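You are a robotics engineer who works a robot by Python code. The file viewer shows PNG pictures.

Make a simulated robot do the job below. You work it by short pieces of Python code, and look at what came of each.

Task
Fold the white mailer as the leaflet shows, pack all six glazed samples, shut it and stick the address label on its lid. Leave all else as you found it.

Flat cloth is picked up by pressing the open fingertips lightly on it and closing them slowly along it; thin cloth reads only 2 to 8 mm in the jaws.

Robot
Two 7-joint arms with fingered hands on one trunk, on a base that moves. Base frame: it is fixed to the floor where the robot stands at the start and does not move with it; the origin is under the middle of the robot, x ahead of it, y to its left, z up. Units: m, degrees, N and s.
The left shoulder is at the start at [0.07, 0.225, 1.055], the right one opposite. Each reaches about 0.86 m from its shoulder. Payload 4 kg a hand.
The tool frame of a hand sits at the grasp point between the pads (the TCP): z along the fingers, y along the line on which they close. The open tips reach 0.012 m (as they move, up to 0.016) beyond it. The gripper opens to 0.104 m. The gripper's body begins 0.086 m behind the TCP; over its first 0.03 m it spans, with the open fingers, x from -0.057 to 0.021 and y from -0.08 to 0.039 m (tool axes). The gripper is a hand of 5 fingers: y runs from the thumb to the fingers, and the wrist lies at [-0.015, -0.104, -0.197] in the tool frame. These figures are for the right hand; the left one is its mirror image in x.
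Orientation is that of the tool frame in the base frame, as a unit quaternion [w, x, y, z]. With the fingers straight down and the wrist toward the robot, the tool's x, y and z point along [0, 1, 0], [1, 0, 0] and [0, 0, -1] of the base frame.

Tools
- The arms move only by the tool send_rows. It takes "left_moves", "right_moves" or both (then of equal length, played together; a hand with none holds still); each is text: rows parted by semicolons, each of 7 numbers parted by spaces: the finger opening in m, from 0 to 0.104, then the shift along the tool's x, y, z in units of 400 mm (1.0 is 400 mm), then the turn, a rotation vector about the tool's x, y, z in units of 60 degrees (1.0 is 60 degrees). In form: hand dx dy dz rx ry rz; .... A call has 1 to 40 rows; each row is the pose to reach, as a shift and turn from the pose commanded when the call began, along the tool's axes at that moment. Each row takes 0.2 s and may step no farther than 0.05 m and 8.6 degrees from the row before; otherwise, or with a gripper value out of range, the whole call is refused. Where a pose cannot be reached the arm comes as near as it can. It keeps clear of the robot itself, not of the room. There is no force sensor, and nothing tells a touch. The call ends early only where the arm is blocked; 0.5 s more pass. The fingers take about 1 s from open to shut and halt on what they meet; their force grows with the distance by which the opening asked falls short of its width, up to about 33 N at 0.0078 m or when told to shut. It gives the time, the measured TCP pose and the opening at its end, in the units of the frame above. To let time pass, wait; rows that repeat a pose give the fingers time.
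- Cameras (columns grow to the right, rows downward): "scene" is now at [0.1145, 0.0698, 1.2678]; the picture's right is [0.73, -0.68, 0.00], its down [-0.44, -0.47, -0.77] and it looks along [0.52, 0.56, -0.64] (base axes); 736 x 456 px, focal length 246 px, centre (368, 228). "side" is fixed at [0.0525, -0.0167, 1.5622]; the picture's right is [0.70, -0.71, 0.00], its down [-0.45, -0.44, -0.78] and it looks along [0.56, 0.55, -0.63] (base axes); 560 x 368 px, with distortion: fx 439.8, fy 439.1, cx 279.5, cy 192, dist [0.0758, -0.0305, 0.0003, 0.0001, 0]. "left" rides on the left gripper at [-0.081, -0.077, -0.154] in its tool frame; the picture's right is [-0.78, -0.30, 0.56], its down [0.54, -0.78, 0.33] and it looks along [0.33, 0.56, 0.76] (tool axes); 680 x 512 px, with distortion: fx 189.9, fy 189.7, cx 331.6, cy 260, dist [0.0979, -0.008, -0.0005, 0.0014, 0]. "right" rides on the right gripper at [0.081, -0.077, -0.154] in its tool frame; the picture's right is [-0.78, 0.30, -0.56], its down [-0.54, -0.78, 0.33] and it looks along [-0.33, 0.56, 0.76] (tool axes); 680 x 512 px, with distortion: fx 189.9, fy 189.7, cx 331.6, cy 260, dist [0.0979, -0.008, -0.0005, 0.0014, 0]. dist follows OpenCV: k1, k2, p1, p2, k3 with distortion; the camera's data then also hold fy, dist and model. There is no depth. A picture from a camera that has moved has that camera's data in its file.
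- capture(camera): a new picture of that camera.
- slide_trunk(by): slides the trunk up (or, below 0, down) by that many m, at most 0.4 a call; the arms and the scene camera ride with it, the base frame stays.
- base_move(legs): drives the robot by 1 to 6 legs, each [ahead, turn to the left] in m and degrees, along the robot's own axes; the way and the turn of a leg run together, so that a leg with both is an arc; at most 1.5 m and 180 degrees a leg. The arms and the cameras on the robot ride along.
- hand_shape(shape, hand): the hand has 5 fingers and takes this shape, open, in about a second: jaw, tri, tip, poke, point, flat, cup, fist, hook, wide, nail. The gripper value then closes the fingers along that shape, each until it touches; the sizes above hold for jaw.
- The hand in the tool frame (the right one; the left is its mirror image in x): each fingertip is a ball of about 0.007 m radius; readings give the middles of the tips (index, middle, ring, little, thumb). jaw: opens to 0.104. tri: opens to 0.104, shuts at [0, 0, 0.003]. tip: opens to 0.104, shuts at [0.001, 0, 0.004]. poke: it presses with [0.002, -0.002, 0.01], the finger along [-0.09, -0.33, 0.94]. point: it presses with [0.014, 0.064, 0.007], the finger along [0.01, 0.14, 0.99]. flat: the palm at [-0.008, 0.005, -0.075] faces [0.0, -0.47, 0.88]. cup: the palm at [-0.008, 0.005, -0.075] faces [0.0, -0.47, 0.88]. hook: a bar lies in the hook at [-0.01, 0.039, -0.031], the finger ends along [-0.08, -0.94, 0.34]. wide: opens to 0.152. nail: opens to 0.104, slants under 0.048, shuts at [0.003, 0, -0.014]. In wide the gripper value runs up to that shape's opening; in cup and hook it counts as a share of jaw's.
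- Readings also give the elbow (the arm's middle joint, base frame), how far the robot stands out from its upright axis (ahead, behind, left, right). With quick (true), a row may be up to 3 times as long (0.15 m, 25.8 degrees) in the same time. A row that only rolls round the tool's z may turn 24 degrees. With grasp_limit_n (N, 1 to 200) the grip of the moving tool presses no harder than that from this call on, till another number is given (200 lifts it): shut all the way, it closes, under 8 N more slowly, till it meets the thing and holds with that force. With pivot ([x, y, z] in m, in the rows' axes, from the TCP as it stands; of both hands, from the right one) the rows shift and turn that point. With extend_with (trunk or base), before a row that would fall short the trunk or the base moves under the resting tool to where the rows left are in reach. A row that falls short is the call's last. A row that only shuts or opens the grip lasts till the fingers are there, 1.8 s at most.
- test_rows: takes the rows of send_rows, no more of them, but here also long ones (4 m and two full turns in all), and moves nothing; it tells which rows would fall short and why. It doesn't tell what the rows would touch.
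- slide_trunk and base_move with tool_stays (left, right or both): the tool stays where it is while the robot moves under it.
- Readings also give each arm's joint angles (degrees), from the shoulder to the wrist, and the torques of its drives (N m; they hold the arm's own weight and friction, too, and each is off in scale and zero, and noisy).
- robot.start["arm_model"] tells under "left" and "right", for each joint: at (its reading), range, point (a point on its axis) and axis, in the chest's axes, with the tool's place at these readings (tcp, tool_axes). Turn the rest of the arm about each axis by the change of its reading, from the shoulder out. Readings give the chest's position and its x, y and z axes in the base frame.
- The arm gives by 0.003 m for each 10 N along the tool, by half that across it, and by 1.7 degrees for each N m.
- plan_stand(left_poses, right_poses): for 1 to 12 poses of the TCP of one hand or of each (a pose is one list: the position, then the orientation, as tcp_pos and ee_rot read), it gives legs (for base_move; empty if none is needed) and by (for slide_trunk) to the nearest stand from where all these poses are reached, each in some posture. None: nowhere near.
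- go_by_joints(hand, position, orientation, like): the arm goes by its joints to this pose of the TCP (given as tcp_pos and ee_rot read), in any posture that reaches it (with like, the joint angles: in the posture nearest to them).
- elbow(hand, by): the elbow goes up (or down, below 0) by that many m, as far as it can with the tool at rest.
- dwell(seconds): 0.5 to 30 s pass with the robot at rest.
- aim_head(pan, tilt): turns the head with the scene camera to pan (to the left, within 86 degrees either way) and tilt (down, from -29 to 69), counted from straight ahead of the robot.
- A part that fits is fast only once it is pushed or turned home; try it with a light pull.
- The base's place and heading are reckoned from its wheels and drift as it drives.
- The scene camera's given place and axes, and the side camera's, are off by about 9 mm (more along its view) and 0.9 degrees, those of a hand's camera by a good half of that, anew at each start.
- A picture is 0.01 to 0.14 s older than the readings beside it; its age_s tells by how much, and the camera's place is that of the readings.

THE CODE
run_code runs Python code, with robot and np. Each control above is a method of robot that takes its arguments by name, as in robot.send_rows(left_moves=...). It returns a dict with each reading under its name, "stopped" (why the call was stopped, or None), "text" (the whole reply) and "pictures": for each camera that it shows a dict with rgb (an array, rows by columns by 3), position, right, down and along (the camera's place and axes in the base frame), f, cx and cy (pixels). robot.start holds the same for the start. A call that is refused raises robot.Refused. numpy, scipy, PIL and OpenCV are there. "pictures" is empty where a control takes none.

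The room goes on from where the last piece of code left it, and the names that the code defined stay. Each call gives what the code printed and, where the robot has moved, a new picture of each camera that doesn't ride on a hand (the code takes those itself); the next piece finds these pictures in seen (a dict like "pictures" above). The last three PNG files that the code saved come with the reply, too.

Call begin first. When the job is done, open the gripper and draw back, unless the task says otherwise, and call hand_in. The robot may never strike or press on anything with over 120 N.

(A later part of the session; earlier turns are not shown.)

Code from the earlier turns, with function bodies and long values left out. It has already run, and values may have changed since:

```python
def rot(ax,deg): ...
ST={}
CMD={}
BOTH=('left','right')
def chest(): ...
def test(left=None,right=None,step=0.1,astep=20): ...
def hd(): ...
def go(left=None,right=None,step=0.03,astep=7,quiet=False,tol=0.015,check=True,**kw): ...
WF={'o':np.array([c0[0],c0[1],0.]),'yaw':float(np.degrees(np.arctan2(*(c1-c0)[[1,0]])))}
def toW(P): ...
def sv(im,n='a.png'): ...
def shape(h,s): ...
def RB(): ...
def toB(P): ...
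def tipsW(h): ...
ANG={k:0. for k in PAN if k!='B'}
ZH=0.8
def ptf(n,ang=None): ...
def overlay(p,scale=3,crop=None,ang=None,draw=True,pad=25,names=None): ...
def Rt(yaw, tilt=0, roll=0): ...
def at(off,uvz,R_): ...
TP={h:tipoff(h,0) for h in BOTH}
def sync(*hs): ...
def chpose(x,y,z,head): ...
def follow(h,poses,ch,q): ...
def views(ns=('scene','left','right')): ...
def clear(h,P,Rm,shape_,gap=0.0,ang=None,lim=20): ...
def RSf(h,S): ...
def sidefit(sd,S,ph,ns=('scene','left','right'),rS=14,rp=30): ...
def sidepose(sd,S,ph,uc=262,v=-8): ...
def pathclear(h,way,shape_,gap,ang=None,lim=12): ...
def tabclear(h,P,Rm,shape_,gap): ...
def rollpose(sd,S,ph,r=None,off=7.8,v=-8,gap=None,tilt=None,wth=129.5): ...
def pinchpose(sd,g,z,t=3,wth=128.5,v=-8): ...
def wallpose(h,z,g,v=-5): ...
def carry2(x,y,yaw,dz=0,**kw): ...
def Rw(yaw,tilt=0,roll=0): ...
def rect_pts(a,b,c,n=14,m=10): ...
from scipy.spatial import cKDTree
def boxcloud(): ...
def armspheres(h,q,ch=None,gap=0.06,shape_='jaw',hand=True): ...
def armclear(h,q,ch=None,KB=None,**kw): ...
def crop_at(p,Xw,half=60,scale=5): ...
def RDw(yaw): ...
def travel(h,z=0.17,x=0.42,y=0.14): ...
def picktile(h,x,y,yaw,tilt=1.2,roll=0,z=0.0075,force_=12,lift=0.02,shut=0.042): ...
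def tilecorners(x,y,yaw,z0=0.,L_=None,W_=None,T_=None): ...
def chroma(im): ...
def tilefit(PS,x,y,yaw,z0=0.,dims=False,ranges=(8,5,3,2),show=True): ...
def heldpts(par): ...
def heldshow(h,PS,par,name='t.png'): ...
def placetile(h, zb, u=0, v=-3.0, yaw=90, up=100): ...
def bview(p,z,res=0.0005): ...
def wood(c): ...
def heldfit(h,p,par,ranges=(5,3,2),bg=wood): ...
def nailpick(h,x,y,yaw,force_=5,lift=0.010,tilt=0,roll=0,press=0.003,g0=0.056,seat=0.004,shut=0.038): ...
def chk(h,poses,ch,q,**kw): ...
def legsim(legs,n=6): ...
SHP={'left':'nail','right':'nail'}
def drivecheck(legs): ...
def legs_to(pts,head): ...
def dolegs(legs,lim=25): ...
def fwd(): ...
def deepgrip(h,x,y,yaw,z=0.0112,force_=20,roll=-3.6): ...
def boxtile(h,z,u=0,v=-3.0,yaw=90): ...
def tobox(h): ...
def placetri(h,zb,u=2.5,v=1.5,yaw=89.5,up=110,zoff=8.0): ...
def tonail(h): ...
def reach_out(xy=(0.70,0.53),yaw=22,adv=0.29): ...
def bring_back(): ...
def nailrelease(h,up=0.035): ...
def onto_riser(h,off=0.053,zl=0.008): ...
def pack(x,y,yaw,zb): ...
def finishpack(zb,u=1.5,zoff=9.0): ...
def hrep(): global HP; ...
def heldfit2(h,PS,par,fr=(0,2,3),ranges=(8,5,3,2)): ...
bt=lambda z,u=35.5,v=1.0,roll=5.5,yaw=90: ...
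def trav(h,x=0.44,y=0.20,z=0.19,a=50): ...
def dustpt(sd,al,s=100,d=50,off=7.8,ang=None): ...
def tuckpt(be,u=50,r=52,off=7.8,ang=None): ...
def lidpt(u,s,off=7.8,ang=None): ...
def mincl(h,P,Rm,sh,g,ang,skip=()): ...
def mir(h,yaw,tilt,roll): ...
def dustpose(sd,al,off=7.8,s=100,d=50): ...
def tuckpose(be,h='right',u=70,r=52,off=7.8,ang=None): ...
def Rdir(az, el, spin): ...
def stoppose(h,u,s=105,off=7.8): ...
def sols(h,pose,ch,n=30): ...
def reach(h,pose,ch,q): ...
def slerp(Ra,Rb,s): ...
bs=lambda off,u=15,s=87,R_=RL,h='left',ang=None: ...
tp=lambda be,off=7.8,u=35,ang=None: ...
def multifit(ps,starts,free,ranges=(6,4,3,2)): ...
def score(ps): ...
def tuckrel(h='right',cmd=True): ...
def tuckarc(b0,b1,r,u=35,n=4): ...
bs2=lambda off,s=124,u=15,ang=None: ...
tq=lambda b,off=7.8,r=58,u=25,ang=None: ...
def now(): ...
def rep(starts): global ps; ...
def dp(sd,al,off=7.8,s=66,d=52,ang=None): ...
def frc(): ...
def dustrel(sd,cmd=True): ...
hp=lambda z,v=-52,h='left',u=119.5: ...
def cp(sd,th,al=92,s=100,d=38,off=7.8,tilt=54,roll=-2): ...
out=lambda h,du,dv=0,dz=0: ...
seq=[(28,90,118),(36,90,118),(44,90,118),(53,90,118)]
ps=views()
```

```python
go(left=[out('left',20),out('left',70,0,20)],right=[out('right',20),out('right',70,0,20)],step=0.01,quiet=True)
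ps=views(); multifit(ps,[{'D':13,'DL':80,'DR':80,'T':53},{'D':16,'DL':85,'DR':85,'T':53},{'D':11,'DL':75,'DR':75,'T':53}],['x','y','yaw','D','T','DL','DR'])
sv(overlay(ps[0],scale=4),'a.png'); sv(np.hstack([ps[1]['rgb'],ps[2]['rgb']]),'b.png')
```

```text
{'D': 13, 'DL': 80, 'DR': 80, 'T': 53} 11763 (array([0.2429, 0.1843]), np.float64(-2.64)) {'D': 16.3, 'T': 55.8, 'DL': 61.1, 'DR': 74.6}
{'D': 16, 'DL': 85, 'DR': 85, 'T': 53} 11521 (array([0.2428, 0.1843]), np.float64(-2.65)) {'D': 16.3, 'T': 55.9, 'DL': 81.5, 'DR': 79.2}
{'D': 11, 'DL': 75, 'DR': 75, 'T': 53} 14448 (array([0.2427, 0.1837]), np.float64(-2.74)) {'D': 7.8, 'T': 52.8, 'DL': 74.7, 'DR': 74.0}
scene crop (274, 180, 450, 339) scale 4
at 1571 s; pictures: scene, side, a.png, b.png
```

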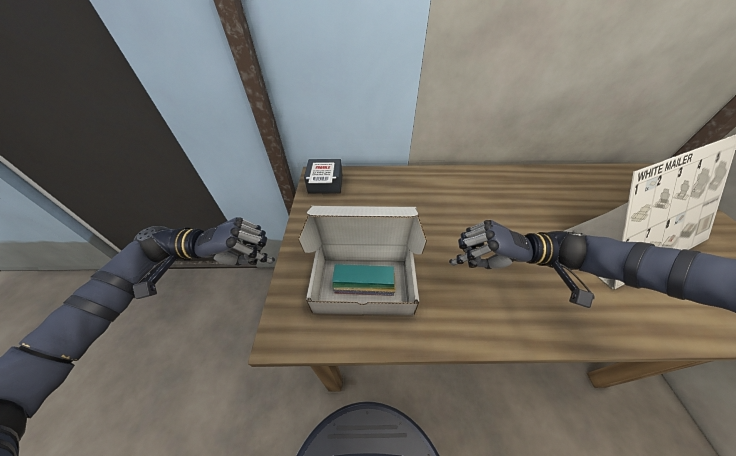

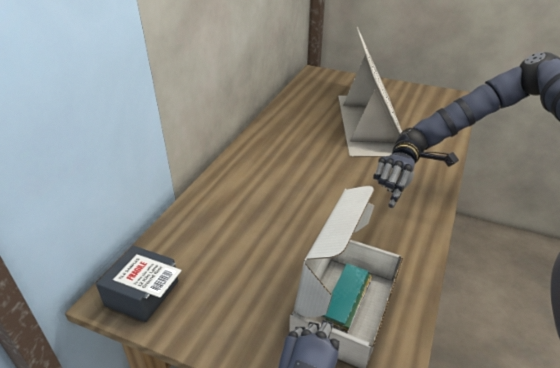

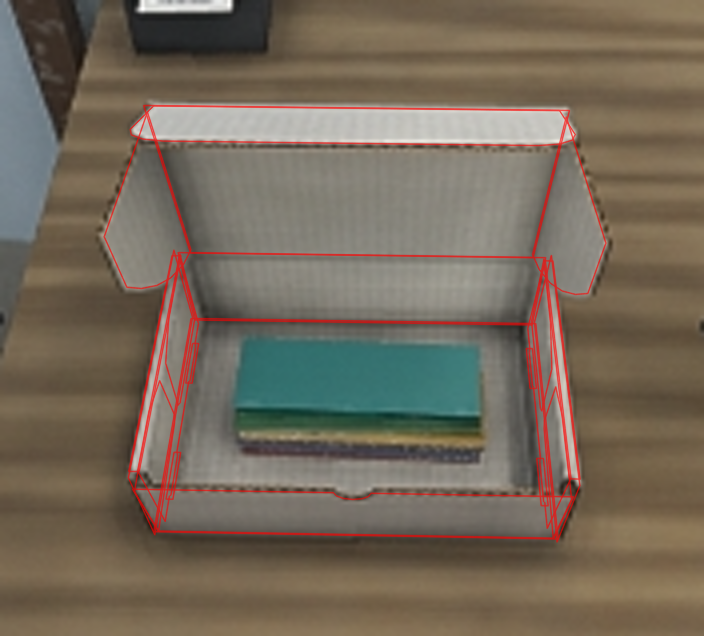

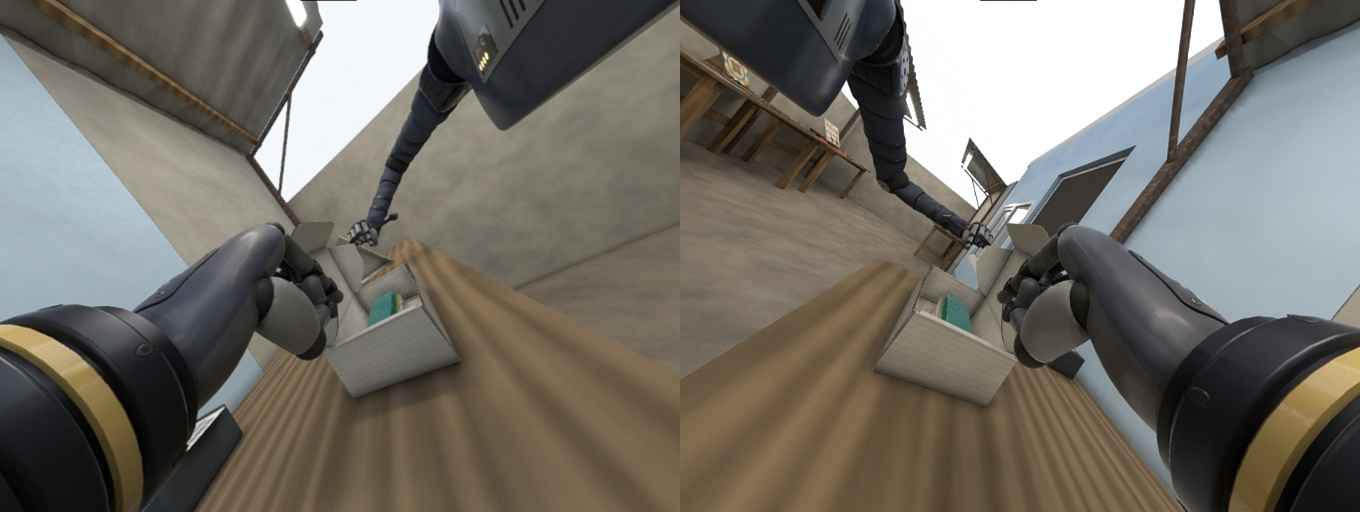

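```python
def tk(th,be,r,R_,u=20,h='right',off=7.8): return at(TP[h],tuckpt(be,u,r,off,{'D':th+90-ANG['K']}),R_)
traj=[(8,53,18),(25,58,18),(45,62,20),(52,80,28),(58,97,28),(72,97,28)]
chn=chest(); qR=np.array(ST['right_joint angles']); c0=toW(chn[0]); chb=chpose(c0[0],c0[1]-0.07,c0[2],hd()-WF['yaw'])
for yaw,tilt,roll in ((180,15,0),(180,15,-25),(160,20,-20),(150,20,0),(140,25,0),(140,35,-10),(120,30,0),(120,45,0),(100,45,0)):
    R_=Rt(yaw,tilt,roll); o=[]
    for th,be,r in traj:
        o.append(mincl('right',*tk(th,be,r,R_),'poke',0,{'D':th,'T':be,'DL':88,'DR':88},skip=('index-T',)))
    poses=[tk(*t,R_) for t in traj]
    res=[]
    for ch in (chn,chb):
        q=reach('right',poses[0],ch,qR); Q=follow('right',poses,ch,q) if q is not None else []
        res.append((len(Q),Q[-1].round(0).tolist() if len(Q) else None))
    print(yaw,tilt,roll,o,'\n    ',res)
```

```text
180 15 0 [(11, 'index-D'), (11, 'index-D'), (12, 'index-D'), (14, 'rest-D'), (2, 'rest-D'), (-4, 'rest-D')] 
     [(6, [110.0, 36.0, -137.0, 123.0, -11.0, 5.0, 93.0]), (6, [108.0, 33.0, -134.0, 108.0, -7.0, 16.0, 90.0])]
180 15 -25 [(6, 'thumb-T'), (11, 'index-D'), (12, 'index-D'), (20, 'index-D'), (15, 'rest-D'), (8, 'rest-D')] 
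     [(6, [109.0, 34.0, -140.0, 137.0, -17.0, -31.0, 81.0]), (6, [107.0, 36.0, -135.0, 125.0, -13.0, -18.0, 78.0])]
160 20 -20 [(0, 'thumb-T'), (11, 'index-D'), (12, 'index-D'), (20, 'index-D'), (15, 'rest-D'), (7, 'rest-D')] 
     [(2, [130.0, 36.0, -134.0, 135.0, 15.0, -28.0, 83.0]), (6, [101.0, 36.0, -131.0, 130.0, -7.0, -39.0, 83.0])]
150 20 0 [(6, 'thumb-T'), (10, 'index-D'), (12, 'index-D'), (17, 'rest-D'), (5, 'rest-D'), (-2, 'rest-D')] 
     [(6, [102.0, 41.0, -133.0, 137.0, -6.0, -35.0, 97.0]), (6, [103.0, 40.0, -130.0, 125.0, -0.0, -23.0, 94.0])]
140 25 0 [(0, 'thumb-T'), (10, 'index-D'), (12, 'index-D'), (18, 'index-D'), (7, 'rest-D'), (1, 'rest-D')] 
     [(2, [116.0, 46.0, -121.0, 135.0, 25.0, -33.0, 85.0]), (6, [89.0, 45.0, -119.0, 129.0, -3.0, -38.0, 90.0])]
140 35 -10 [(-10, 'thumb-T'), (5, 'thumb-T'), (12, 'index-D'), (20, 'index-D'), (14, 'rest-D'), (7, 'rest-D')] 
     [(2, [66.0, 49.0, -76.0, 141.0, 15.0, -56.0, 57.0]), (6, [50.0, 48.0, -87.0, 132.0, -14.0, -46.0, 66.0])]
120 30 0 [(-7, 'thumb-T'), (10, 'thumb-T'), (12, 'index-D'), (19, 'index-D'), (14, 'index-D'), (7, 'rest-D')] 
     [(1, [69.0, 40.0, -70.0, 134.0, 24.0, -72.0, 63.0]), (6, [53.0, 42.0, -88.0, 134.0, -9.0, -67.0, 76.0])]
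120 45 0 [(-10, 'thumb-T'), (-2, 'thumb-T'), (12, 'index-D'), (20, 'index-D'), (17, 'index-D'), (12, 'rest-D')] 
     [(1, [21.0, 16.0, -31.0, 137.0, 6.0, -64.0, 21.0]), (6, [-4.0, 24.0, -38.0, 132.0, -18.0, -36.0, 32.0])]
100 45 0 [(-8, 'thumb-T'), (-3, 'thumb-T'), (13, 'index-D'), (21, 'index-D'), (18, 'index-D'), (14, 'index-D')] 
     [(0, None), (0, None)]
at 1571 s; pictures: none, as the robot has not moved
```

```python
RA=Rt(180,15,0)
way=[at(TP['right'],(200,0,290),slerp(CMD['right'][1],RA,0.6)),at(TP['right'],(20,48,290),RA),tk(8,53,18,RA,off=14)]
print(pathclear('right',way,'poke',0,lim=25))
go(right=way[:2],step=0.025,quiet=True); go(right=way[2:],step=0.012,quiet=True); TP['right']=np.array(ST['right_fingertips'][0])
go(right=[tk(8,54,18,RA),tk(14,57,18,RA),tk(21,58,18,RA)],step=0.005,quiet=True); frc()
ps=views(); multifit(ps,[{'D':20,'T':58,'DL':76,'DR':76},{'D':16,'T':66,'DL':74,'DR':74},{'D':20,'T':58,'DL':82,'DR':82}],['x','y','yaw','D','T','DL','DR']); print(tuckrel(cmd=False))
sv(overlay(ps[0],scale=4),'a.png'); sv(np.hstack([ps[1]['rgb'],ps[2]['rgb']]),'b.png')
```

```text
{'index-T': 4, 'index-D': 14, 'thumb-T': 24}
left F [5.8 6.2 3. ] tip [-190.6  -28.1  148.6] err [-0.8  0.2 -2.1]
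right F [ 2.1 -3.9  4.9] tip [ 22.9   8.  227.7] err [ 0.9 -0.3  1.8]
{'D': 20, 'T': 58, 'DL': 76, 'DR': 76} 12990 (array([0.2428, 0.1846]), np.float64(-2.76)) {'D': 19.1, 'T': 62.1, 'DL': 74.9, 'DR': 74.1}
{'D': 16, 'T': 66, 'DL': 74, 'DR': 74} 12576 (array([0.244 , 0.1846]), np.float64(-2.44)) {'D': 17.8, 'T': 66.4, 'DL': 72.9, 'DR': 76.0}
{'D': 20, 'T': 58, 'DL': 82, 'DR': 82} 12539 (array([0.2429, 0.1847]), np.float64(-2.73)) {'D': 19.1, 'T': 62.1, 'DL': 74.7, 'DR': 80.7}
(np.float64(20.9), np.float64(25.7), np.float64(64.3))
scene crop (274, 192, 450, 339) scale 4
at 1578 s; pictures: scene, side, a.png, b.png
```

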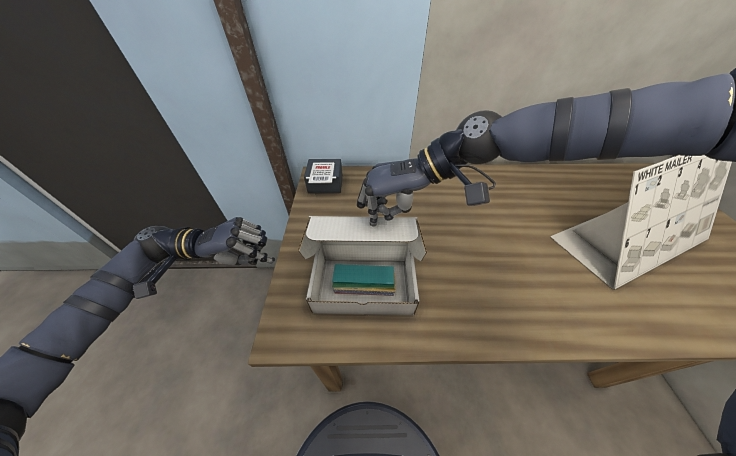

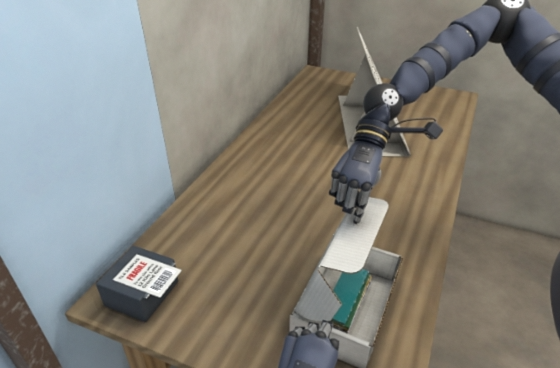

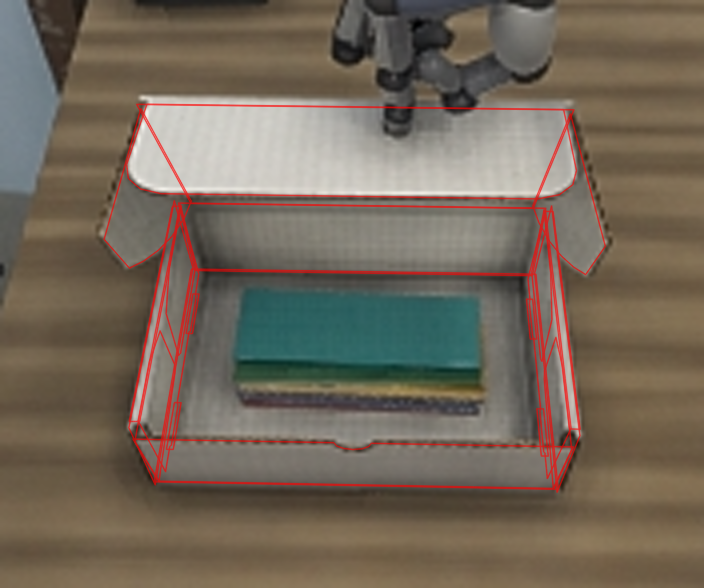

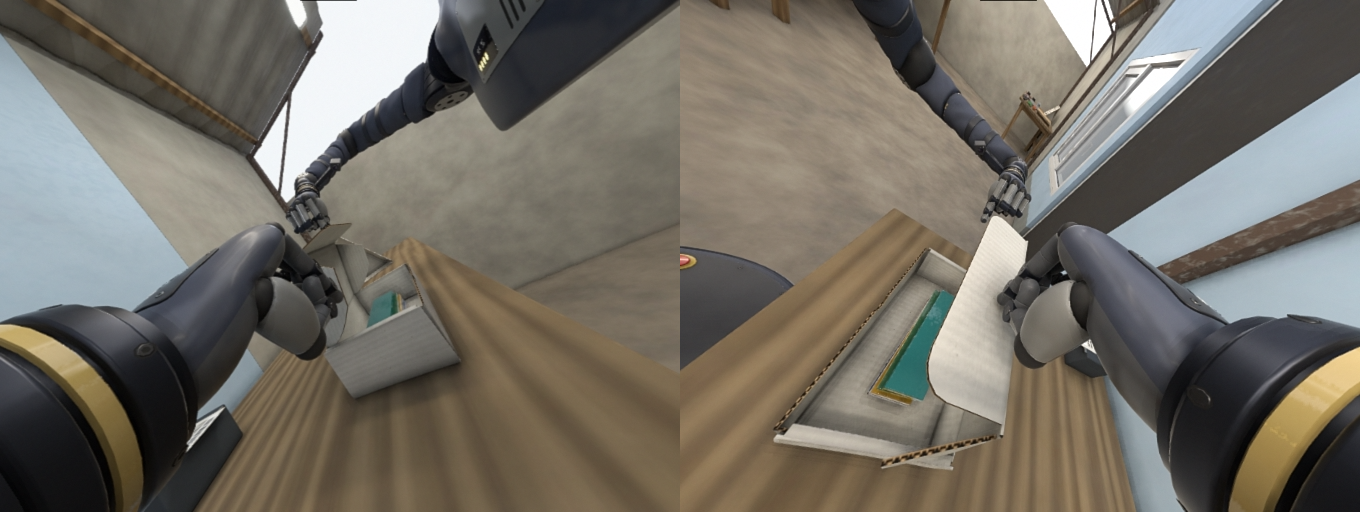

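```python
go(right=[tk(24,65,23,RA),tk(29,66,22,RA)],step=0.004,quiet=True); frc()
ps=views(); multifit(ps,[{'D':28,'T':64,'DL':82,'DR':82},{'D':24,'T':70,'DL':76,'DR':76},{'D':21,'T':78,'DL':74,'DR':74}],['x','y','yaw','D','T','DL','DR']); print(tuckrel(cmd=False))
sv(overlay(ps[0],scale=4),'a.png'); sv(overlay(ps[2],scale=3,draw=False),'b.png'); sv(overlay(ps[1],scale=4,draw=False),'c.png')
```

```text
left F [5.6 6.3 3.1] tip [-190.6  -29.2  148.7] err [-0.7  0.2 -2. ]
right F [ 4.8 -5.5  9.9] tip [ 19.6 -16.7 214.2] err [1.5 0.3 1.7]
{'D': 28, 'T': 64, 'DL': 82, 'DR': 82} 8723 (array([0.243 , 0.1842]), np.float64(-2.95)) {'D': 27.3, 'T': 72.8, 'DL': 83.7, 'DR': 82.7}
{'D': 24, 'T': 70, 'DL': 76, 'DR': 76} 11186 (array([0.2427, 0.1841]), np.float64(-2.79)) {'D': 20.0, 'T': 82.0, 'DL': 76.9, 'DR': 76.1}
{'D': 21, 'T': 78, 'DL': 74, 'DR': 74} 11092 (array([0.2431, 0.1841]), np.float64(-2.82)) {'D': 19.9, 'T': 82.0, 'DL': 76.1, 'DR': 76.3}
(np.float64(21.6), np.float64(44.3), np.float64(84.0))
scene crop (275, 193, 449, 339) scale 4
right crop (106, 203, 387, 498) scale 3
left crop (270, 205, 485, 423) scale 4
at 1580 s; pictures: scene, side, a.png, b.png, c.png
```

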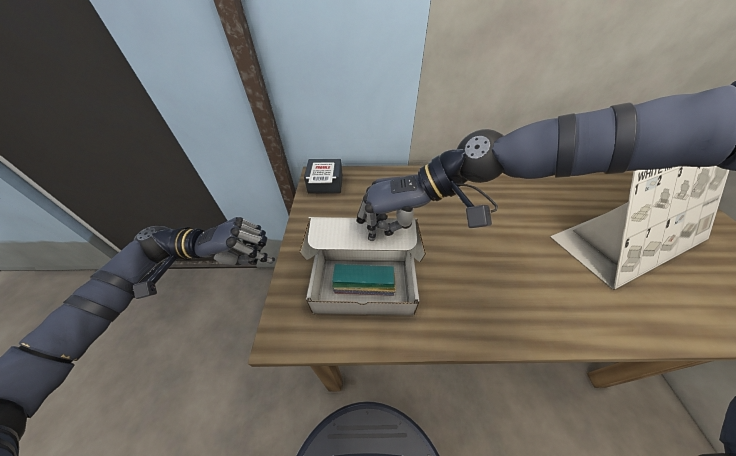

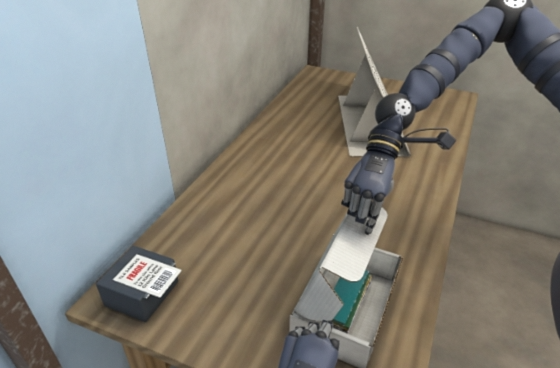

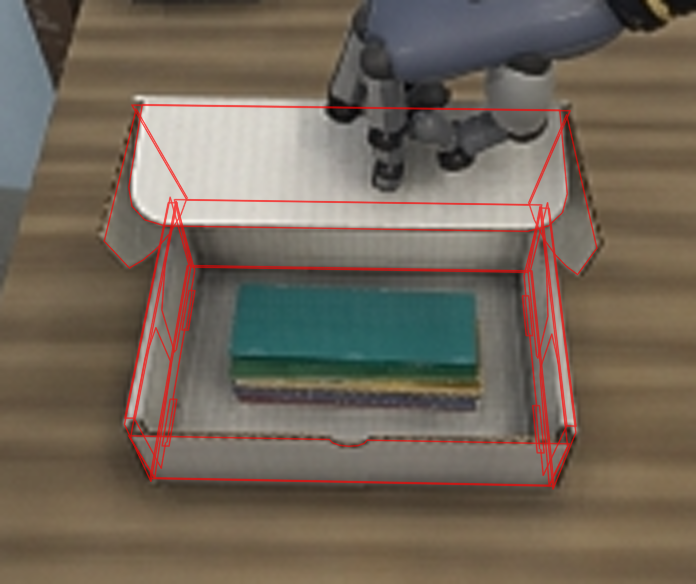

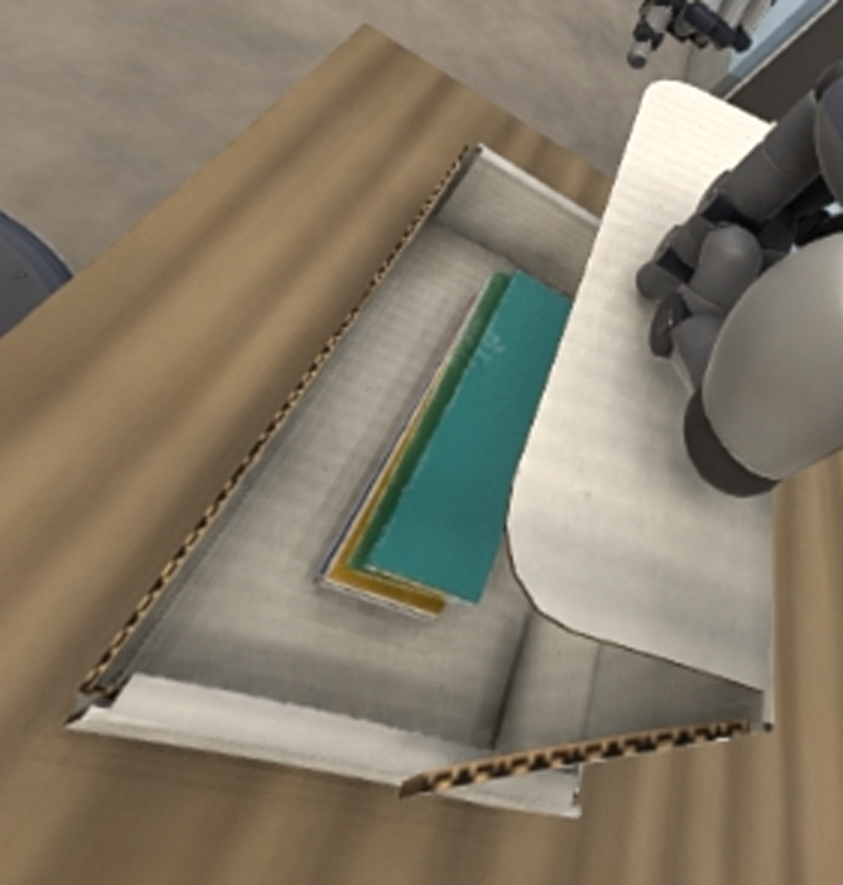

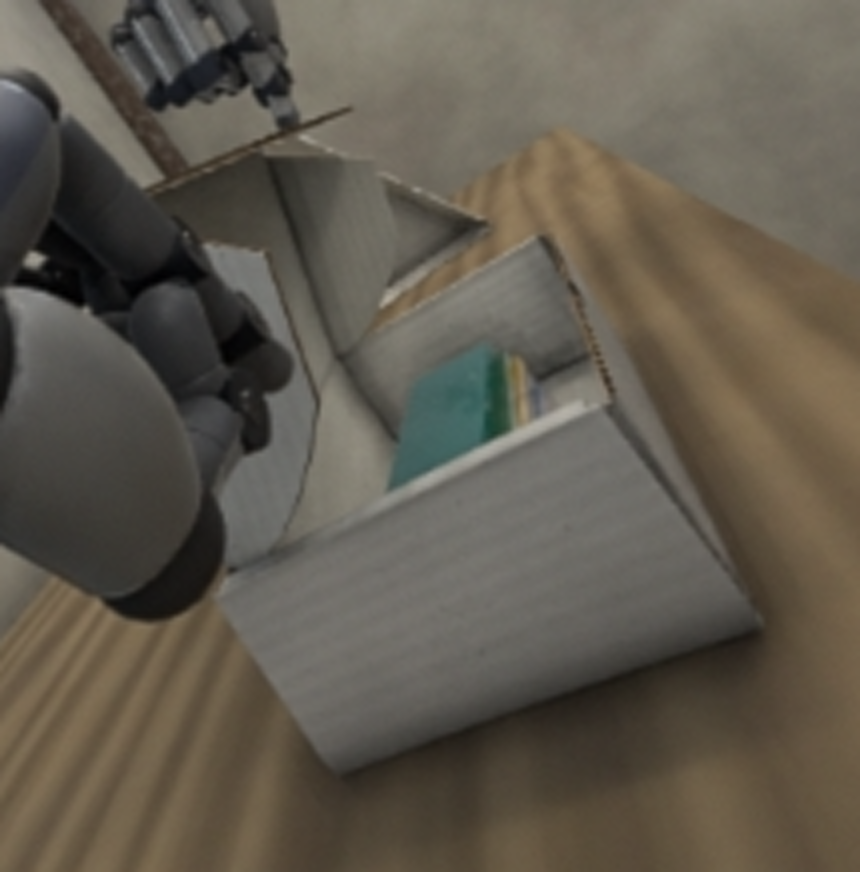

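```python
go(right=[tk(17,66,40,RA),tk(10,50,40,RA)],step=0.006,quiet=True)
P,Rr=CMD['right']; go(right=[(P+[0,0,0.03],Rr),at(TP['right'],(240,0,290),Rt(160,15,0))],step=0.025,quiet=True)
go(left=[at(TP['left'],(-260,-10,200),Rt(5,35,0))],step=0.025,quiet=True)
ps=views(); multifit(ps,[{'D':8,'T':54,'DL':74,'DR':74}],['x','y','yaw','D','T','DL','DR'])
def jtips(h,g):
    s=1 if h=='right' else -1
    return np.array([s*0.006,g/2+0.007,0.0035]),np.array([0,-g/2-0.0075,0.003])
def vpose(h,th,R_,g,s=115,ut=118.0,off=7.8):
    I,T_=jtips(h,g); sg=1 if h=='right' else -1
    d=RB().T@R_@(T_-I)*1000; ui=sg*ut-d[0]
    return at(I,lidpt(ui,s,-off,{'D':th+90-ANG['K']}),R_)
def thumbrel(h,pose,g,th):
    x=toB(pose[0]+pose[1]@jtips(h,g)[1]); R_,t=ptf('D',{**ANG,'D':th+90-ANG['K']}); y=(x-t)@R_; return np.round([y[0],y[1]-152,y[2]-ZH])
res=[]
for yaw in (115,125,135,145):
  for tilt in (0,15,30):
    for roll in (-15,0,15,30):
      for g in (0.035,0.05):
        R_=Rt(yaw,tilt,roll); m=(99,'')
        for th,s in ((8,120),(30,114),(52,106)):
            pose=vpose('right',th,R_,g,s); ang={'D':th,'DL':90,'DR':90,'T':54}
            c=clear('right',*pose,'jaw',g,ang,lim=40); 
            for k,v in c.items():
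                if k in('index-D','thumb-DR'): v=99 if v>-3 else v
                if v<m[0]: m=(v,k,th)
        ui=toB(pose[0]+R_@jtips('right',g)[0])[0]
        res.append((m,yaw,tilt,roll,g,round(ui),thumbrel('right',vpose('right',8,R_,g,120),g,8).tolist(),thumbrel('right',pose,g,52).tolist()))
res.sort(key=lambda r:-r[0][0])
for r in res[:25]: print(r)
```

```text
{'D': 8, 'T': 54, 'DL': 74, 'DR': 74} 16693 (array([0.2426, 0.1856]), np.float64(-2.76)) {'D': 9.1, 'T': 56.9, 'DL': 73.2, 'DR': 73.6}
((4, 'index-T', 8), 125, 15, 0, 0.035, 86, [118.0, 113.0, 29.0], [118.0, 127.0, 24.0])
((4, 'index-T', 8), 135, 15, 0, 0.035, 80, [118.0, 112.0, 23.0], [118.0, 122.0, 20.0])
((4, 'rest-D', 52), 145, 30, 15, 0.035, 80, [118.0, 97.0, 15.0], [118.0, 106.0, 24.0])
((4, 'index-T', 8), 145, 30, 15, 0.05, 69, [118.0, 91.0, 23.0], [118.0, 107.0, 35.0])
((3, 'index-T', 8), 125, 15, 0, 0.05, 77, [118.0, 111.0, 42.0], [118.0, 134.0, 34.0])
((3, 'index-T', 8), 135, 15, 0, 0.05, 70, [118.0, 110.0, 34.0], [118.0, 127.0, 30.0])
((3, 'index-T', 8), 135, 30, 15, 0.035, 84, [118.0, 98.0, 21.0], [118.0, 110.0, 28.0])
((3, 'rest-D', 52), 145, 0, 15, 0.05, 62, [118.0, 123.0, 24.0], [118.0, 131.0, 13.0])
((3, 'index-T', 8), 145, 15, 0, 0.035, 75, [118.0, 111.0, 16.0], [118.0, 116.0, 16.0])
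((3, 'rest-D', 52), 145, 15, 15, 0.035, 76, [118.0, 109.0, 16.0], [118.0, 115.0, 17.0])
((3, 'rest-D', 52), 145, 15, 15, 0.05, 64, [118.0, 107.0, 25.0], [118.0, 119.0, 25.0])
((2, 'rest-D', 52), 115, 15, 0, 0.035, 92, [118.0, 113.0, 34.0], [118.0, 131.0, 27.0])
((2, 'index-T', 8), 125, 30, 15, 0.035, 89, [118.0, 99.0, 27.0], [118.0, 115.0, 32.0])
((2, 'thumb-T', 8), 135, 0, 0, 0.035, 79, [118.0, 125.0, 23.0], [118.0, 131.0, 11.0])
((2, 'rest-D', 52), 135, 15, 15, 0.035, 80, [118.0, 110.0, 23.0], [118.0, 121.0, 21.0])
((2, 'rest-D', 52), 135, 15, 15, 0.05, 70, [118.0, 108.0, 34.0], [118.0, 126.0, 31.0])
((2, 'index-T', 8), 135, 30, 15, 0.05, 75, [118.0, 92.0, 31.0], [118.0, 113.0, 40.0])
((2, 'thumb-D', 52), 145, 0, 15, 0.035, 74, [118.0, 122.0, 16.0], [118.0, 124.0, 8.0])
((2, 'index-T', 8), 145, 15, 0, 0.05, 63, [118.0, 108.0, 25.0], [118.0, 120.0, 24.0])
((1, 'rest-D', 52), 125, 15, 15, 0.035, 86, [118.0, 111.0, 29.0], [118.0, 125.0, 25.0])
((1, 'rest-D', 52), 125, 15, 15, 0.05, 78, [118.0, 109.0, 42.0], [118.0, 132.0, 35.0])
((1, 'index-T', 8), 125, 30, 15, 0.05, 81, [118.0, 93.0, 38.0], [118.0, 119.0, 44.0])
((1, 'rest-D', 52), 135, 0, 15, 0.035, 79, [118.0, 123.0, 23.0], [118.0, 130.0, 12.0])
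((1, 'rest-D', 52), 135, 0, 15, 0.05, 68, [118.0, 125.0, 33.0], [118.0, 138.0, 19.0])
((1, 'thumb-D', 52), 145, 0, 0, 0.035, 74, [118.0, 124.0, 15.0], [118.0, 125.0, 6.0])
at 1586 s; pictures: scene, side
```

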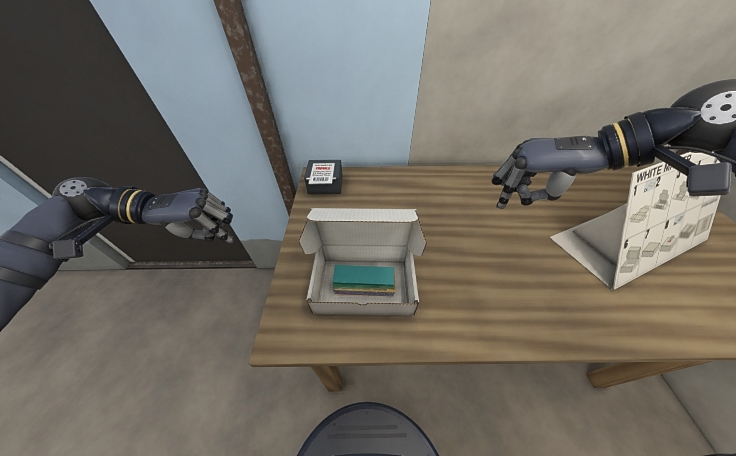

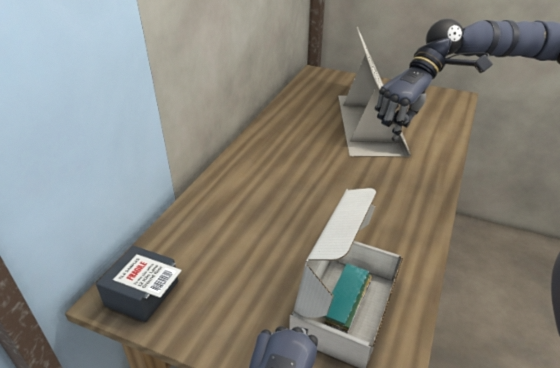

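```python
def Rv(h,th,yaw,tilt,roll,k=0.5): return RB()@rot([1,0,0],k*(th-8))@RB().T@mir(h,yaw,tilt,roll)
chn=chest(); qR=np.array(ST['right_joint angles']); qL=np.array(ST['left_joint angles'])
for yaw,tilt,roll,g,k in ((145,30,15,0.045,0.5),(145,35,15,0.045,0.3),(150,40,15,0.045,0.5),(150,40,25,0.045,0.5),(140,35,20,0.045,0.5),(155,45,20,0.05,0.3),(145,30,15,0.055,0.5)):
    print(yaw,tilt,roll,g,k)
    poses=[]
    for th,s in ((8,116),(30,112),(52,106)):
        R_=Rv('right',th,yaw,tilt,roll,k); pose=vpose('right',th,R_,g,s); poses.append(pose)
        print('   ',th,round(toB(pose[0]+R_@jtips('right',g)[0])[0]),thumbrel('right',pose,g,th),clear('right',*pose,'jaw',g,{'D':th,'DL':90,'DR':90,'T':56},lim=14))
    q=reach('right',poses[0],chn,qR); Q=follow('right',poses,chn,q) if q is not None else []; print('   ',np.round(Q).tolist())
```

```text
145 30 15 0.045 0.5
    8 73 [118.  89.  21.] {'index-D': -2, 'index-T': 5, 'rest-D': 12, 'thumb-D': 14, 'thumb-DR': -1}
    30 73 [118.  91.  25.] {'index-D': -2, 'index-T': 12, 'rest-D': 11, 'thumb-DR': -1}
    52 73 [118.  92.  29.] {'index-D': -2, 'rest-D': 9, 'thumb-DR': -1}
    [[94.0, 60.0, -111.0, 111.0, -26.0, 15.0, 121.0], [82.0, 66.0, -103.0, 121.0, -30.0, 5.0, 109.0], [49.0, 69.0, -77.0, 126.0, -39.0, 2.0, 95.0]]
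145 35 15 0.045 0.3
    8 75 [118.  85.  20.] {'index-D': -2, 'index-T': 3, 'rest-D': 12, 'thumb-D': 13, 'thumb-DR': -1}
    30 75 [118.  89.  27.] {'index-D': -2, 'index-T': 13, 'rest-D': 10, 'thumb-DR': -1}
    52 75 [118.  93.  32.] {'index-D': -2, 'rest-D': 7, 'thumb-DR': -1}
    [[85.0, 62.0, -103.0, 110.0, -16.0, 15.0, 107.0], [73.0, 67.0, -94.0, 119.0, -17.0, 9.0, 95.0], [49.0, 68.0, -76.0, 123.0, -17.0, 7.0, 80.0]]
150 40 15 0.045 0.5
    8 76 [118.  80.  15.] {'index-D': -2, 'index-T': 3, 'rest-D': 13, 'thumb-D': 8, 'thumb-DR': -1}
    30 76 [118.  81.  21.] {'index-D': -2, 'index-T': 10, 'rest-D': 12, 'thumb-DR': -1}
    52 76 [118.  81.  27.] {'index-D': -2, 'rest-D': 10, 'thumb-DR': -1}
    [[80.0, 61.0, -99.0, 105.0, -3.0, 24.0, 90.0], [65.0, 66.0, -88.0, 114.0, -1.0, 19.0, 70.0], [44.0, 67.0, -73.0, 117.0, 4.0, 19.0, 47.0]]
150 40 25 0.045 0.5
    8 77 [118.  79.  15.] {'index-D': -2, 'index-T': 8, 'rest-D': 13, 'thumb-D': 8, 'thumb-DR': -1}
    30 77 [118.  80.  21.] {'index-D': -2, 'rest-D': 11, 'thumb-DR': -1}
    52 77 [118.  80.  27.] {'index-D': -2, 'rest-D': 9, 'thumb-DR': -1}
    [[82.0, 57.0, -103.0, 97.0, 2.0, 37.0, 90.0], [74.0, 62.0, -98.0, 106.0, 3.0, 31.0, 75.0], [62.0, 65.0, -91.0, 110.0, 5.0, 29.0, 55.0]]
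140 35 20 0.045 0.5
    8 78 [118.  85.  23.] {'index-D': -2, 'index-T': 5, 'rest-D': 12, 'thumb-DR': -1}
    30 78 [118.  87.  29.] {'index-D': -2, 'index-T': 12, 'rest-D': 10, 'thumb-DR': -1}
    52 78 [118.  88.  33.] {'index-D': -2, 'rest-D': 8, 'thumb-DR': -1}
    [[83.0, 63.0, -101.0, 111.0, -14.0, 14.0, 107.0], [62.0, 68.0, -84.0, 120.0, -13.0, 9.0, 89.0], [29.0, 66.0, -58.0, 122.0, -13.0, 9.0, 67.0]]
155 45 20 0.05 0.3
    8 75 [118.  72.  12.] {'index-D': -2, 'index-DR': 13, 'index-T': 5, 'rest-D': 13, 'thumb-D': 6, 'thumb-DR': -1}
    30 75 [118.  74.  23.] {'index-D': -2, 'rest-D': 11, 'thumb-DR': -1}
    52 75 [118.  78.  32.] {'index-D': -2, 'rest-D': 8, 'thumb-DR': -1, 'thumb-PR': 14, 'thumb-IR': 14}
    [[79.0, 56.0, -101.0, 95.0, 6.0, 40.0, 81.0], [73.0, 61.0, -98.0, 103.0, 7.0, 36.0, 69.0], [64.0, 63.0, -95.0, 107.0, 8.0, 34.0, 56.0]]
145 30 15 0.055 0.5
    8 66 [118.  85.  26.] {'index-D': -2, 'index-T': 4, 'rest-D': 12, 'thumb-DR': -1}
    30 66 [118.  88.  32.] {'index-D': -2, 'index-T': 12, 'rest-D': 11, 'thumb-DR': -1}
    52 66 [118.  90.  35.] {'index-D': -2, 'rest-D': 9, 'thumb-DR': -1}
    [[94.0, 59.0, -111.0, 111.0, -26.0, 14.0, 121.0], [82.0, 66.0, -104.0, 122.0, -32.0, 4.0, 109.0], [49.0, 68.0, -77.0, 126.0, -42.0, 1.0, 97.0]]
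at 1586 s; pictures: none, as the robot has not moved
```

```python
for h in BOTH: shape(h,'jaw'); SHP[h]='jaw'
g=0.05
go(left=[(None,None,g)]*5,right=[(None,None,g)]*5,quiet=True); robot.dwell(seconds=0.6)
sync()
for h in BOTH: print(h,ST[h+'_fingertips'],ST[h+'_finger_gap'],jtips(h,g))
VP=lambda h,th,s,ut=117.,off=7.8: vpose(h,th,Rv(h,th,145,33,25),g,s,ut,off)
KB=cKDTree(boxcloud())
for h in BOTH:
    way=[VP(h,9,150,200,25),VP(h,9,122,160,14)]
    print(h,pathclear(h,way,'jaw',g,lim=25),clear(h,*VP(h,9,122,117,10),'jaw',g,{'DL':90,'DR':90},lim=14))
    Q=chk(h,[tuple(CMD[h])]+way+[VP(h,9,122),VP(h,30,116),VP(h,52,110)],chest(),np.array(ST[h+'_joint angles']),shape_='jaw',gap=g)
    test(**{h:way+[VP(h,9,122),VP(h,30,116),VP(h,52,110)]})
```

```text
left [[-0.0053, 0.0316, 0.0038], [0.0119, 0.0325, 0.0034], [0.0275, 0.0328, -0.0003], [0.0426, 0.0344, -0.0121], [-0.0004, -0.0312, 0.0029]] 0.0495 (array([-0.006 ,  0.032 ,  0.0035]), array([ 0.    , -0.0325,  0.003 ]))
right [[0.0064, 0.0322, 0.0037], [-0.0106, 0.0324, 0.0042], [-0.028, 0.0329, 0.0003], [-0.0414, 0.035, -0.012], [-0.0001, -0.0328, 0.0022]] 0.0498 (array([0.006 , 0.032 , 0.0035]), array([ 0.    , -0.0325,  0.003 ]))
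left {'index-D': 5, 'index-DL': 5, 'index-T': 18, 'rest-D': 20, 'rest-DL': 20} {'index-D': 0, 'index-T': 10, 'thumb-D': 13, 'thumb-DL': -2}
 reached 21 of 21
   [ 29.  65. -22.  95. 138. -77. -75.] {'stand': (321, 'rest'), 'box': (101, 'index'), 'wall': (474, 'body')} elbow [-0.28 -0.1   0.25]
   [ 43.  53. -35.  91. 127. -62. -43.] {'stand': (244, 'rest'), 'box': (41, 'index'), 'wall': (384, 'rest'), 'table': 262} elbow [-0.24 -0.04  0.23]
   [ 41.  51. -38.  95. 123. -56. -43.] {'stand': (235, 'rest'), 'box': (5, 'index'), 'wall': (392, 'rest'), 'table': 206} elbow [-0.23 -0.04  0.22]
   [ 42.  48. -41.  99. 118. -51. -38.] {'stand': (241, 'rest'), 'box': (-4, 'thumb'), 'wall': (400, 'rest'), 'table': 205} elbow [-0.22 -0.03  0.21]
   [ 31.  53. -37. 109. 118. -43. -49.] {'stand': (273, 'rest'), 'box': (-4, 'rest'), 'wall': (447, 'rest'), 'table': 184} elbow [-0.24 -0.07  0.2 ]
   [ 17.  53. -31. 114. 120. -38. -67.] {'stand': (296, 'rest'), 'box': (-3, 'rest'), 'wall': (483, 'rest'), 'table': 147} elbow [-0.24 -0.12  0.18]
every row is in reach
left fingertips at the last pose, as now bent (base frame): [[0.49, 0.221, 0.931], [0.479, 0.234, 0.931], [0.467, 0.245, 0.934], [0.452, 0.252, 0.944], [0.449, 0.195, 0.888]]
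right {'index-D': 5, 'index-DR': 5, 'index-T': 18, 'rest-D': 20, 'rest-DR': 20} {'index-D': 0, 'index-T': 10, 'thumb-D': 13, 'thumb-DR': -2}
 reached 21 of 21
   [ 131.   78. -121.  114.  -46.   54.  137.] {'stand': (259, 'body'), 'box': (110, 'index'), 'wall': (484, 'rest'), 'table': 363} elbow [ 0.79 -0.14  0.42]
   [  98.   66. -113.   98.   -5.   40.  105.] {'stand': (161, 'body'), 'box': (41, 'index'), 'wall': (403, 'rest'), 'table': 235} elbow [ 0.76 -0.06  0.39]
   [  93.   62. -112.  101.   -2.   33.  100.] {'stand': (191, 'fore'), 'box': (5, 'index'), 'wall': (407, 'rest'), 'table': 206} elbow [ 0.75 -0.04  0.37]
   [  92.   58. -111.  104.   -1.   26.  100.] {'stand': (216, 'fore'), 'box': (-4, 'thumb'), 'wall': (411, 'rest'), 'table': 205} elbow [ 0.74 -0.02  0.37]
   [  81.   64. -103.  114.   -2.   19.   84.] {'stand': (236, 'fore'), 'box': (-4, 'rest'), 'wall': (458, 'rest'), 'table': 184} elbow [ 0.76 -0.05  0.34]
   [ 60.  67. -88. 118.   2.  16.  62.] {'stand': (253, 'fore'), 'box': (-3, 'rest'), 'wall': (492, 'rest'), 'table': 147} elbow [ 0.77 -0.08  0.3 ]
every row is in reach
right fingertips at the last pose, as now bent (base frame): [[0.622, 0.267, 0.932], [0.622, 0.284, 0.932], [0.624, 0.301, 0.936], [0.631, 0.315, 0.946], [0.67, 0.273, 0.888]]
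at 1592 s; pictures: scene, side
```

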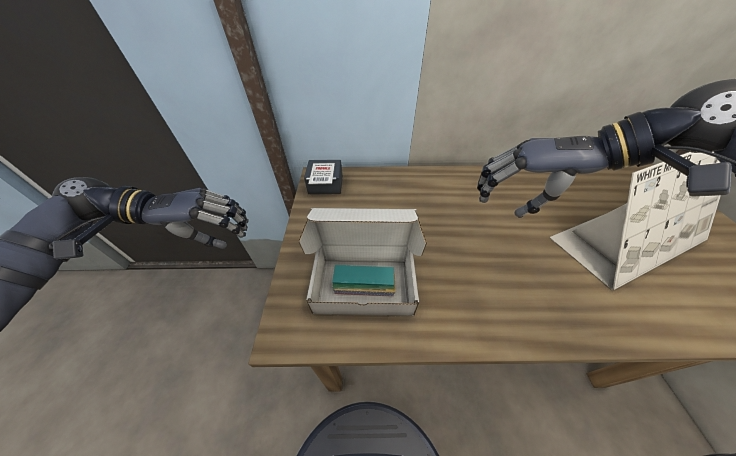

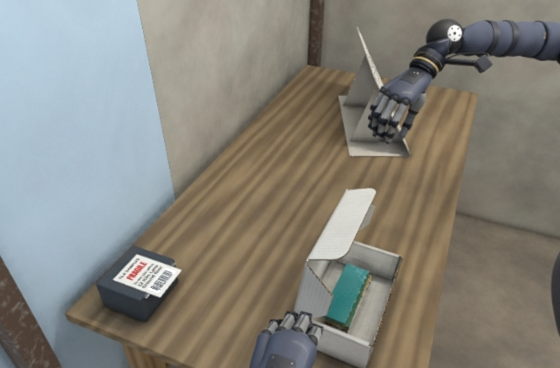

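```python
both=lambda f,**kw: go(left=f('left'),right=f('right'),**kw)
both(lambda h:[VP(h,9,150,200,25),VP(h,9,122,160,14)],step=0.02)
ps=views(); multifit(ps,[{}],['x','y','yaw','D','T','DL','DR'])
both(lambda h:[VP(h,9,122,130,11),VP(h,9,122,117,9)],step=0.005)
ps=views(); multifit(ps,[{'DL':90,'DR':90}],['x','y','yaw','D','T','DL','DR'])
for h in BOTH: print(h,toB(tipsW(h))[[0,4]].round(1).tolist())
sv(overlay(ps[0],scale=4),'a.png'); sv(np.hstack([ps[1]['rgb'],ps[2]['rgb']]),'b.png')
```

```text
left err mm [ 0.2 -0.4 -1.4] deg [-0.1 -0.1 -0.3] gap 0.0495 q [40.7, 50.4, -37.8, 94.6, 123.5, -56.6, -43.0]
right err mm [ 0.3  0.2 -1. ] deg [ 0.1 -0.  -0.1] gap 0.0496 q [92.2, 62.1, -111.3, 100.5, -2.9, 33.4, 100.5]
{} 15302 (array([0.2434, 0.1845]), np.float64(-2.81)) {'D': 8.7, 'T': 57.7, 'DL': 72.3, 'DR': 74.9}
left err mm [ 0.7  0.4 -0.8] deg [-0.2 -0.1 -0.3] gap 0.0502 q [41.7, 47.5, -40.8, 98.7, 118.0, -51.7, -37.5]
right err mm [1.8 0.2 0.9] deg [ 0.  -0.1  0.1] gap 0.0509 q [91.5, 58.5, -110.5, 103.9, -2.5, 26.5, 101.2]
{'DL': 90, 'DR': 90} 14771 (array([0.2445, 0.1839]), np.float64(-2.47)) {'D': 8.9, 'T': 57.6, 'DL': 85.6, 'DR': 87.6}
left [[-70.7, 68.4, 196.6], [-117.8, 42.3, 159.3]]
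right [[70.9, 66.3, 199.1], [119.1, 39.7, 160.8]]
scene crop (281, 183, 444, 340) scale 4
at 1597 s; pictures: scene, side, a.png, b.png
```

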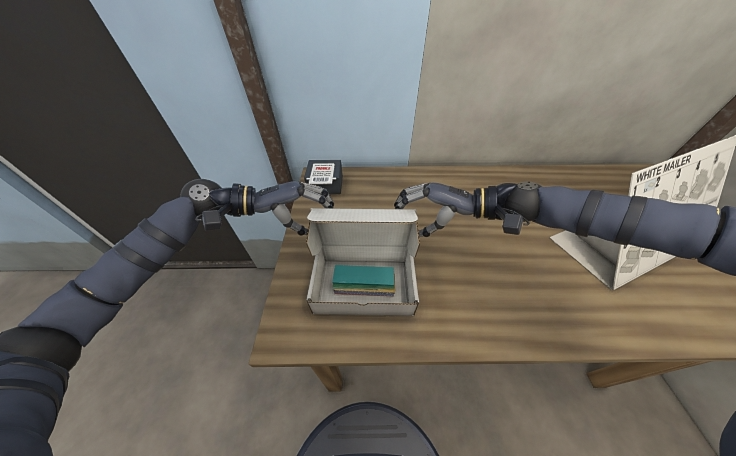

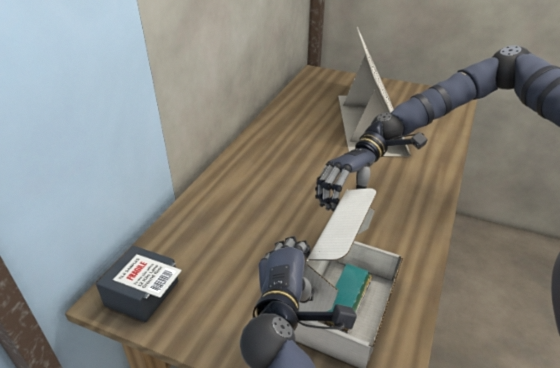

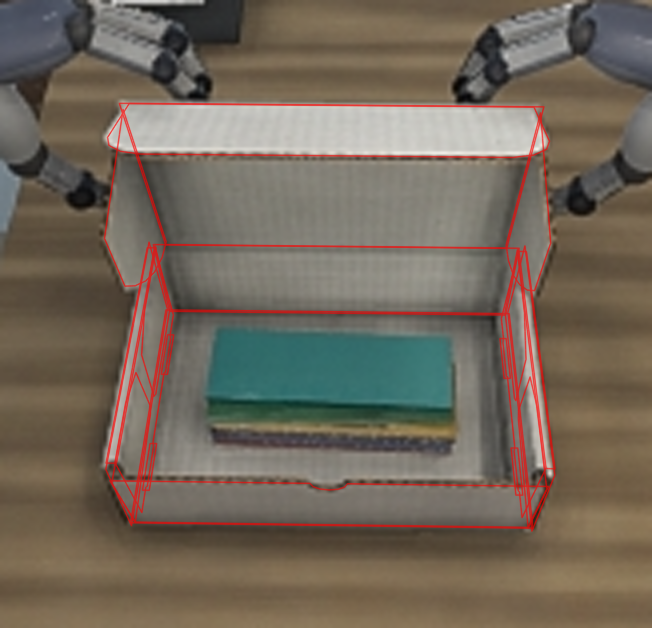

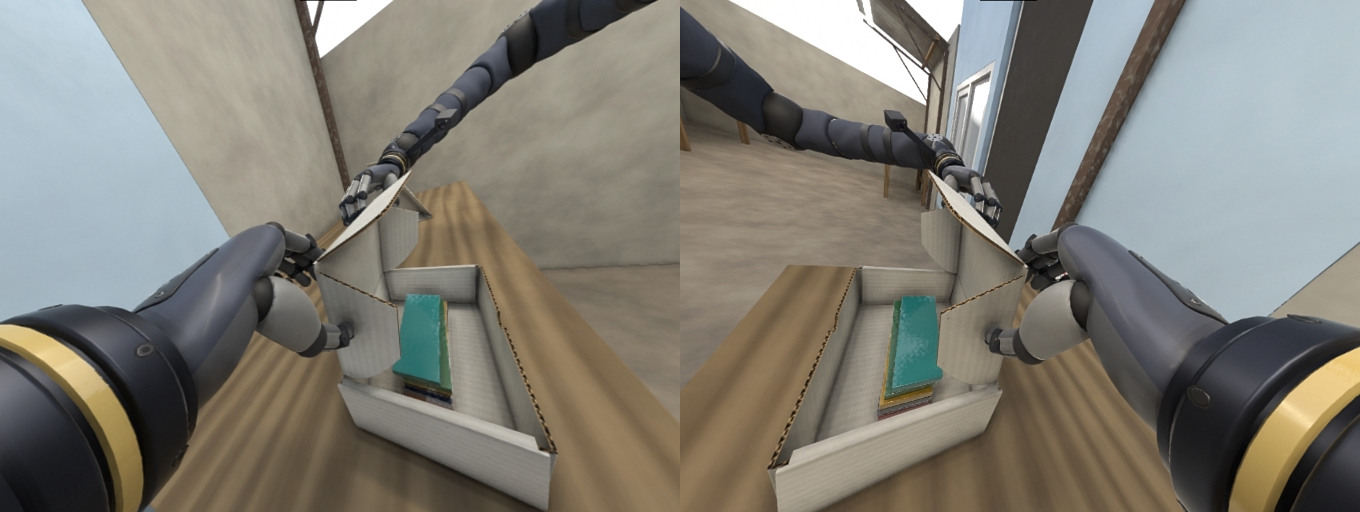

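```python
both(lambda h:[VP(h,10,122,115.4),VP(h,17,120,115.4),VP(h,24,118,115.4),VP(h,32,116,115.4)],step=0.006,astep=3)
ps=views(); multifit(ps,[{'D':31,'DL':90,'DR':90},{'D':26},{'D':21,'dv':-20}],['x','y','yaw','D','T','DL','DR'])
for h in BOTH: print(h,toB(tipsW(h))[[0,4]].round(1).tolist())
sv(overlay(ps[0],scale=4),'a.png'); sv(np.hstack([ps[1]['rgb'],ps[2]['rgb']]),'b.png')
```

```text
left err mm [-0.6 -0.7 -0.3] deg [ 0.1 -0.1 -0.2] gap 0.0501 q [29.6, 52.9, -36.5, 110.6, 117.8, -41.9, -49.3]
right err mm [1.1 0.3 0.7] deg [ 0.1 -0.2  0. ] gap 0.0503 q [80.0, 65.3, -102.2, 114.6, -2.9, 19.1, 84.3]
{'D': 31, 'DL': 90, 'DR': 90} 12632 (array([0.2431, 0.1842]), np.float64(-2.68)) {'D': 31.4, 'T': 61.2, 'DL': 95.7, 'DR': 92.9}
{'D': 26} 8376 (array([0.2432, 0.1843]), np.float64(-2.61)) {'D': 26.3, 'T': 58.5, 'DL': 94.3, 'DR': 95.3}
{'D': 21, 'dv': -20} 7639 (array([0.2429, 0.1763]), np.float64(-2.69)) {'D': 29.6, 'T': 44.8, 'DL': 91.8, 'DR': 88.2}
left [[-68.6, 21.8, 177.9], [-114.8, 2.3, 136.5]]
right [[69.5, 22.6, 179.1], [117.5, 3.8, 138.2]]
scene crop (279, 208, 444, 339) scale 4
at 1599 s; pictures: scene, side, a.png, b.png
```

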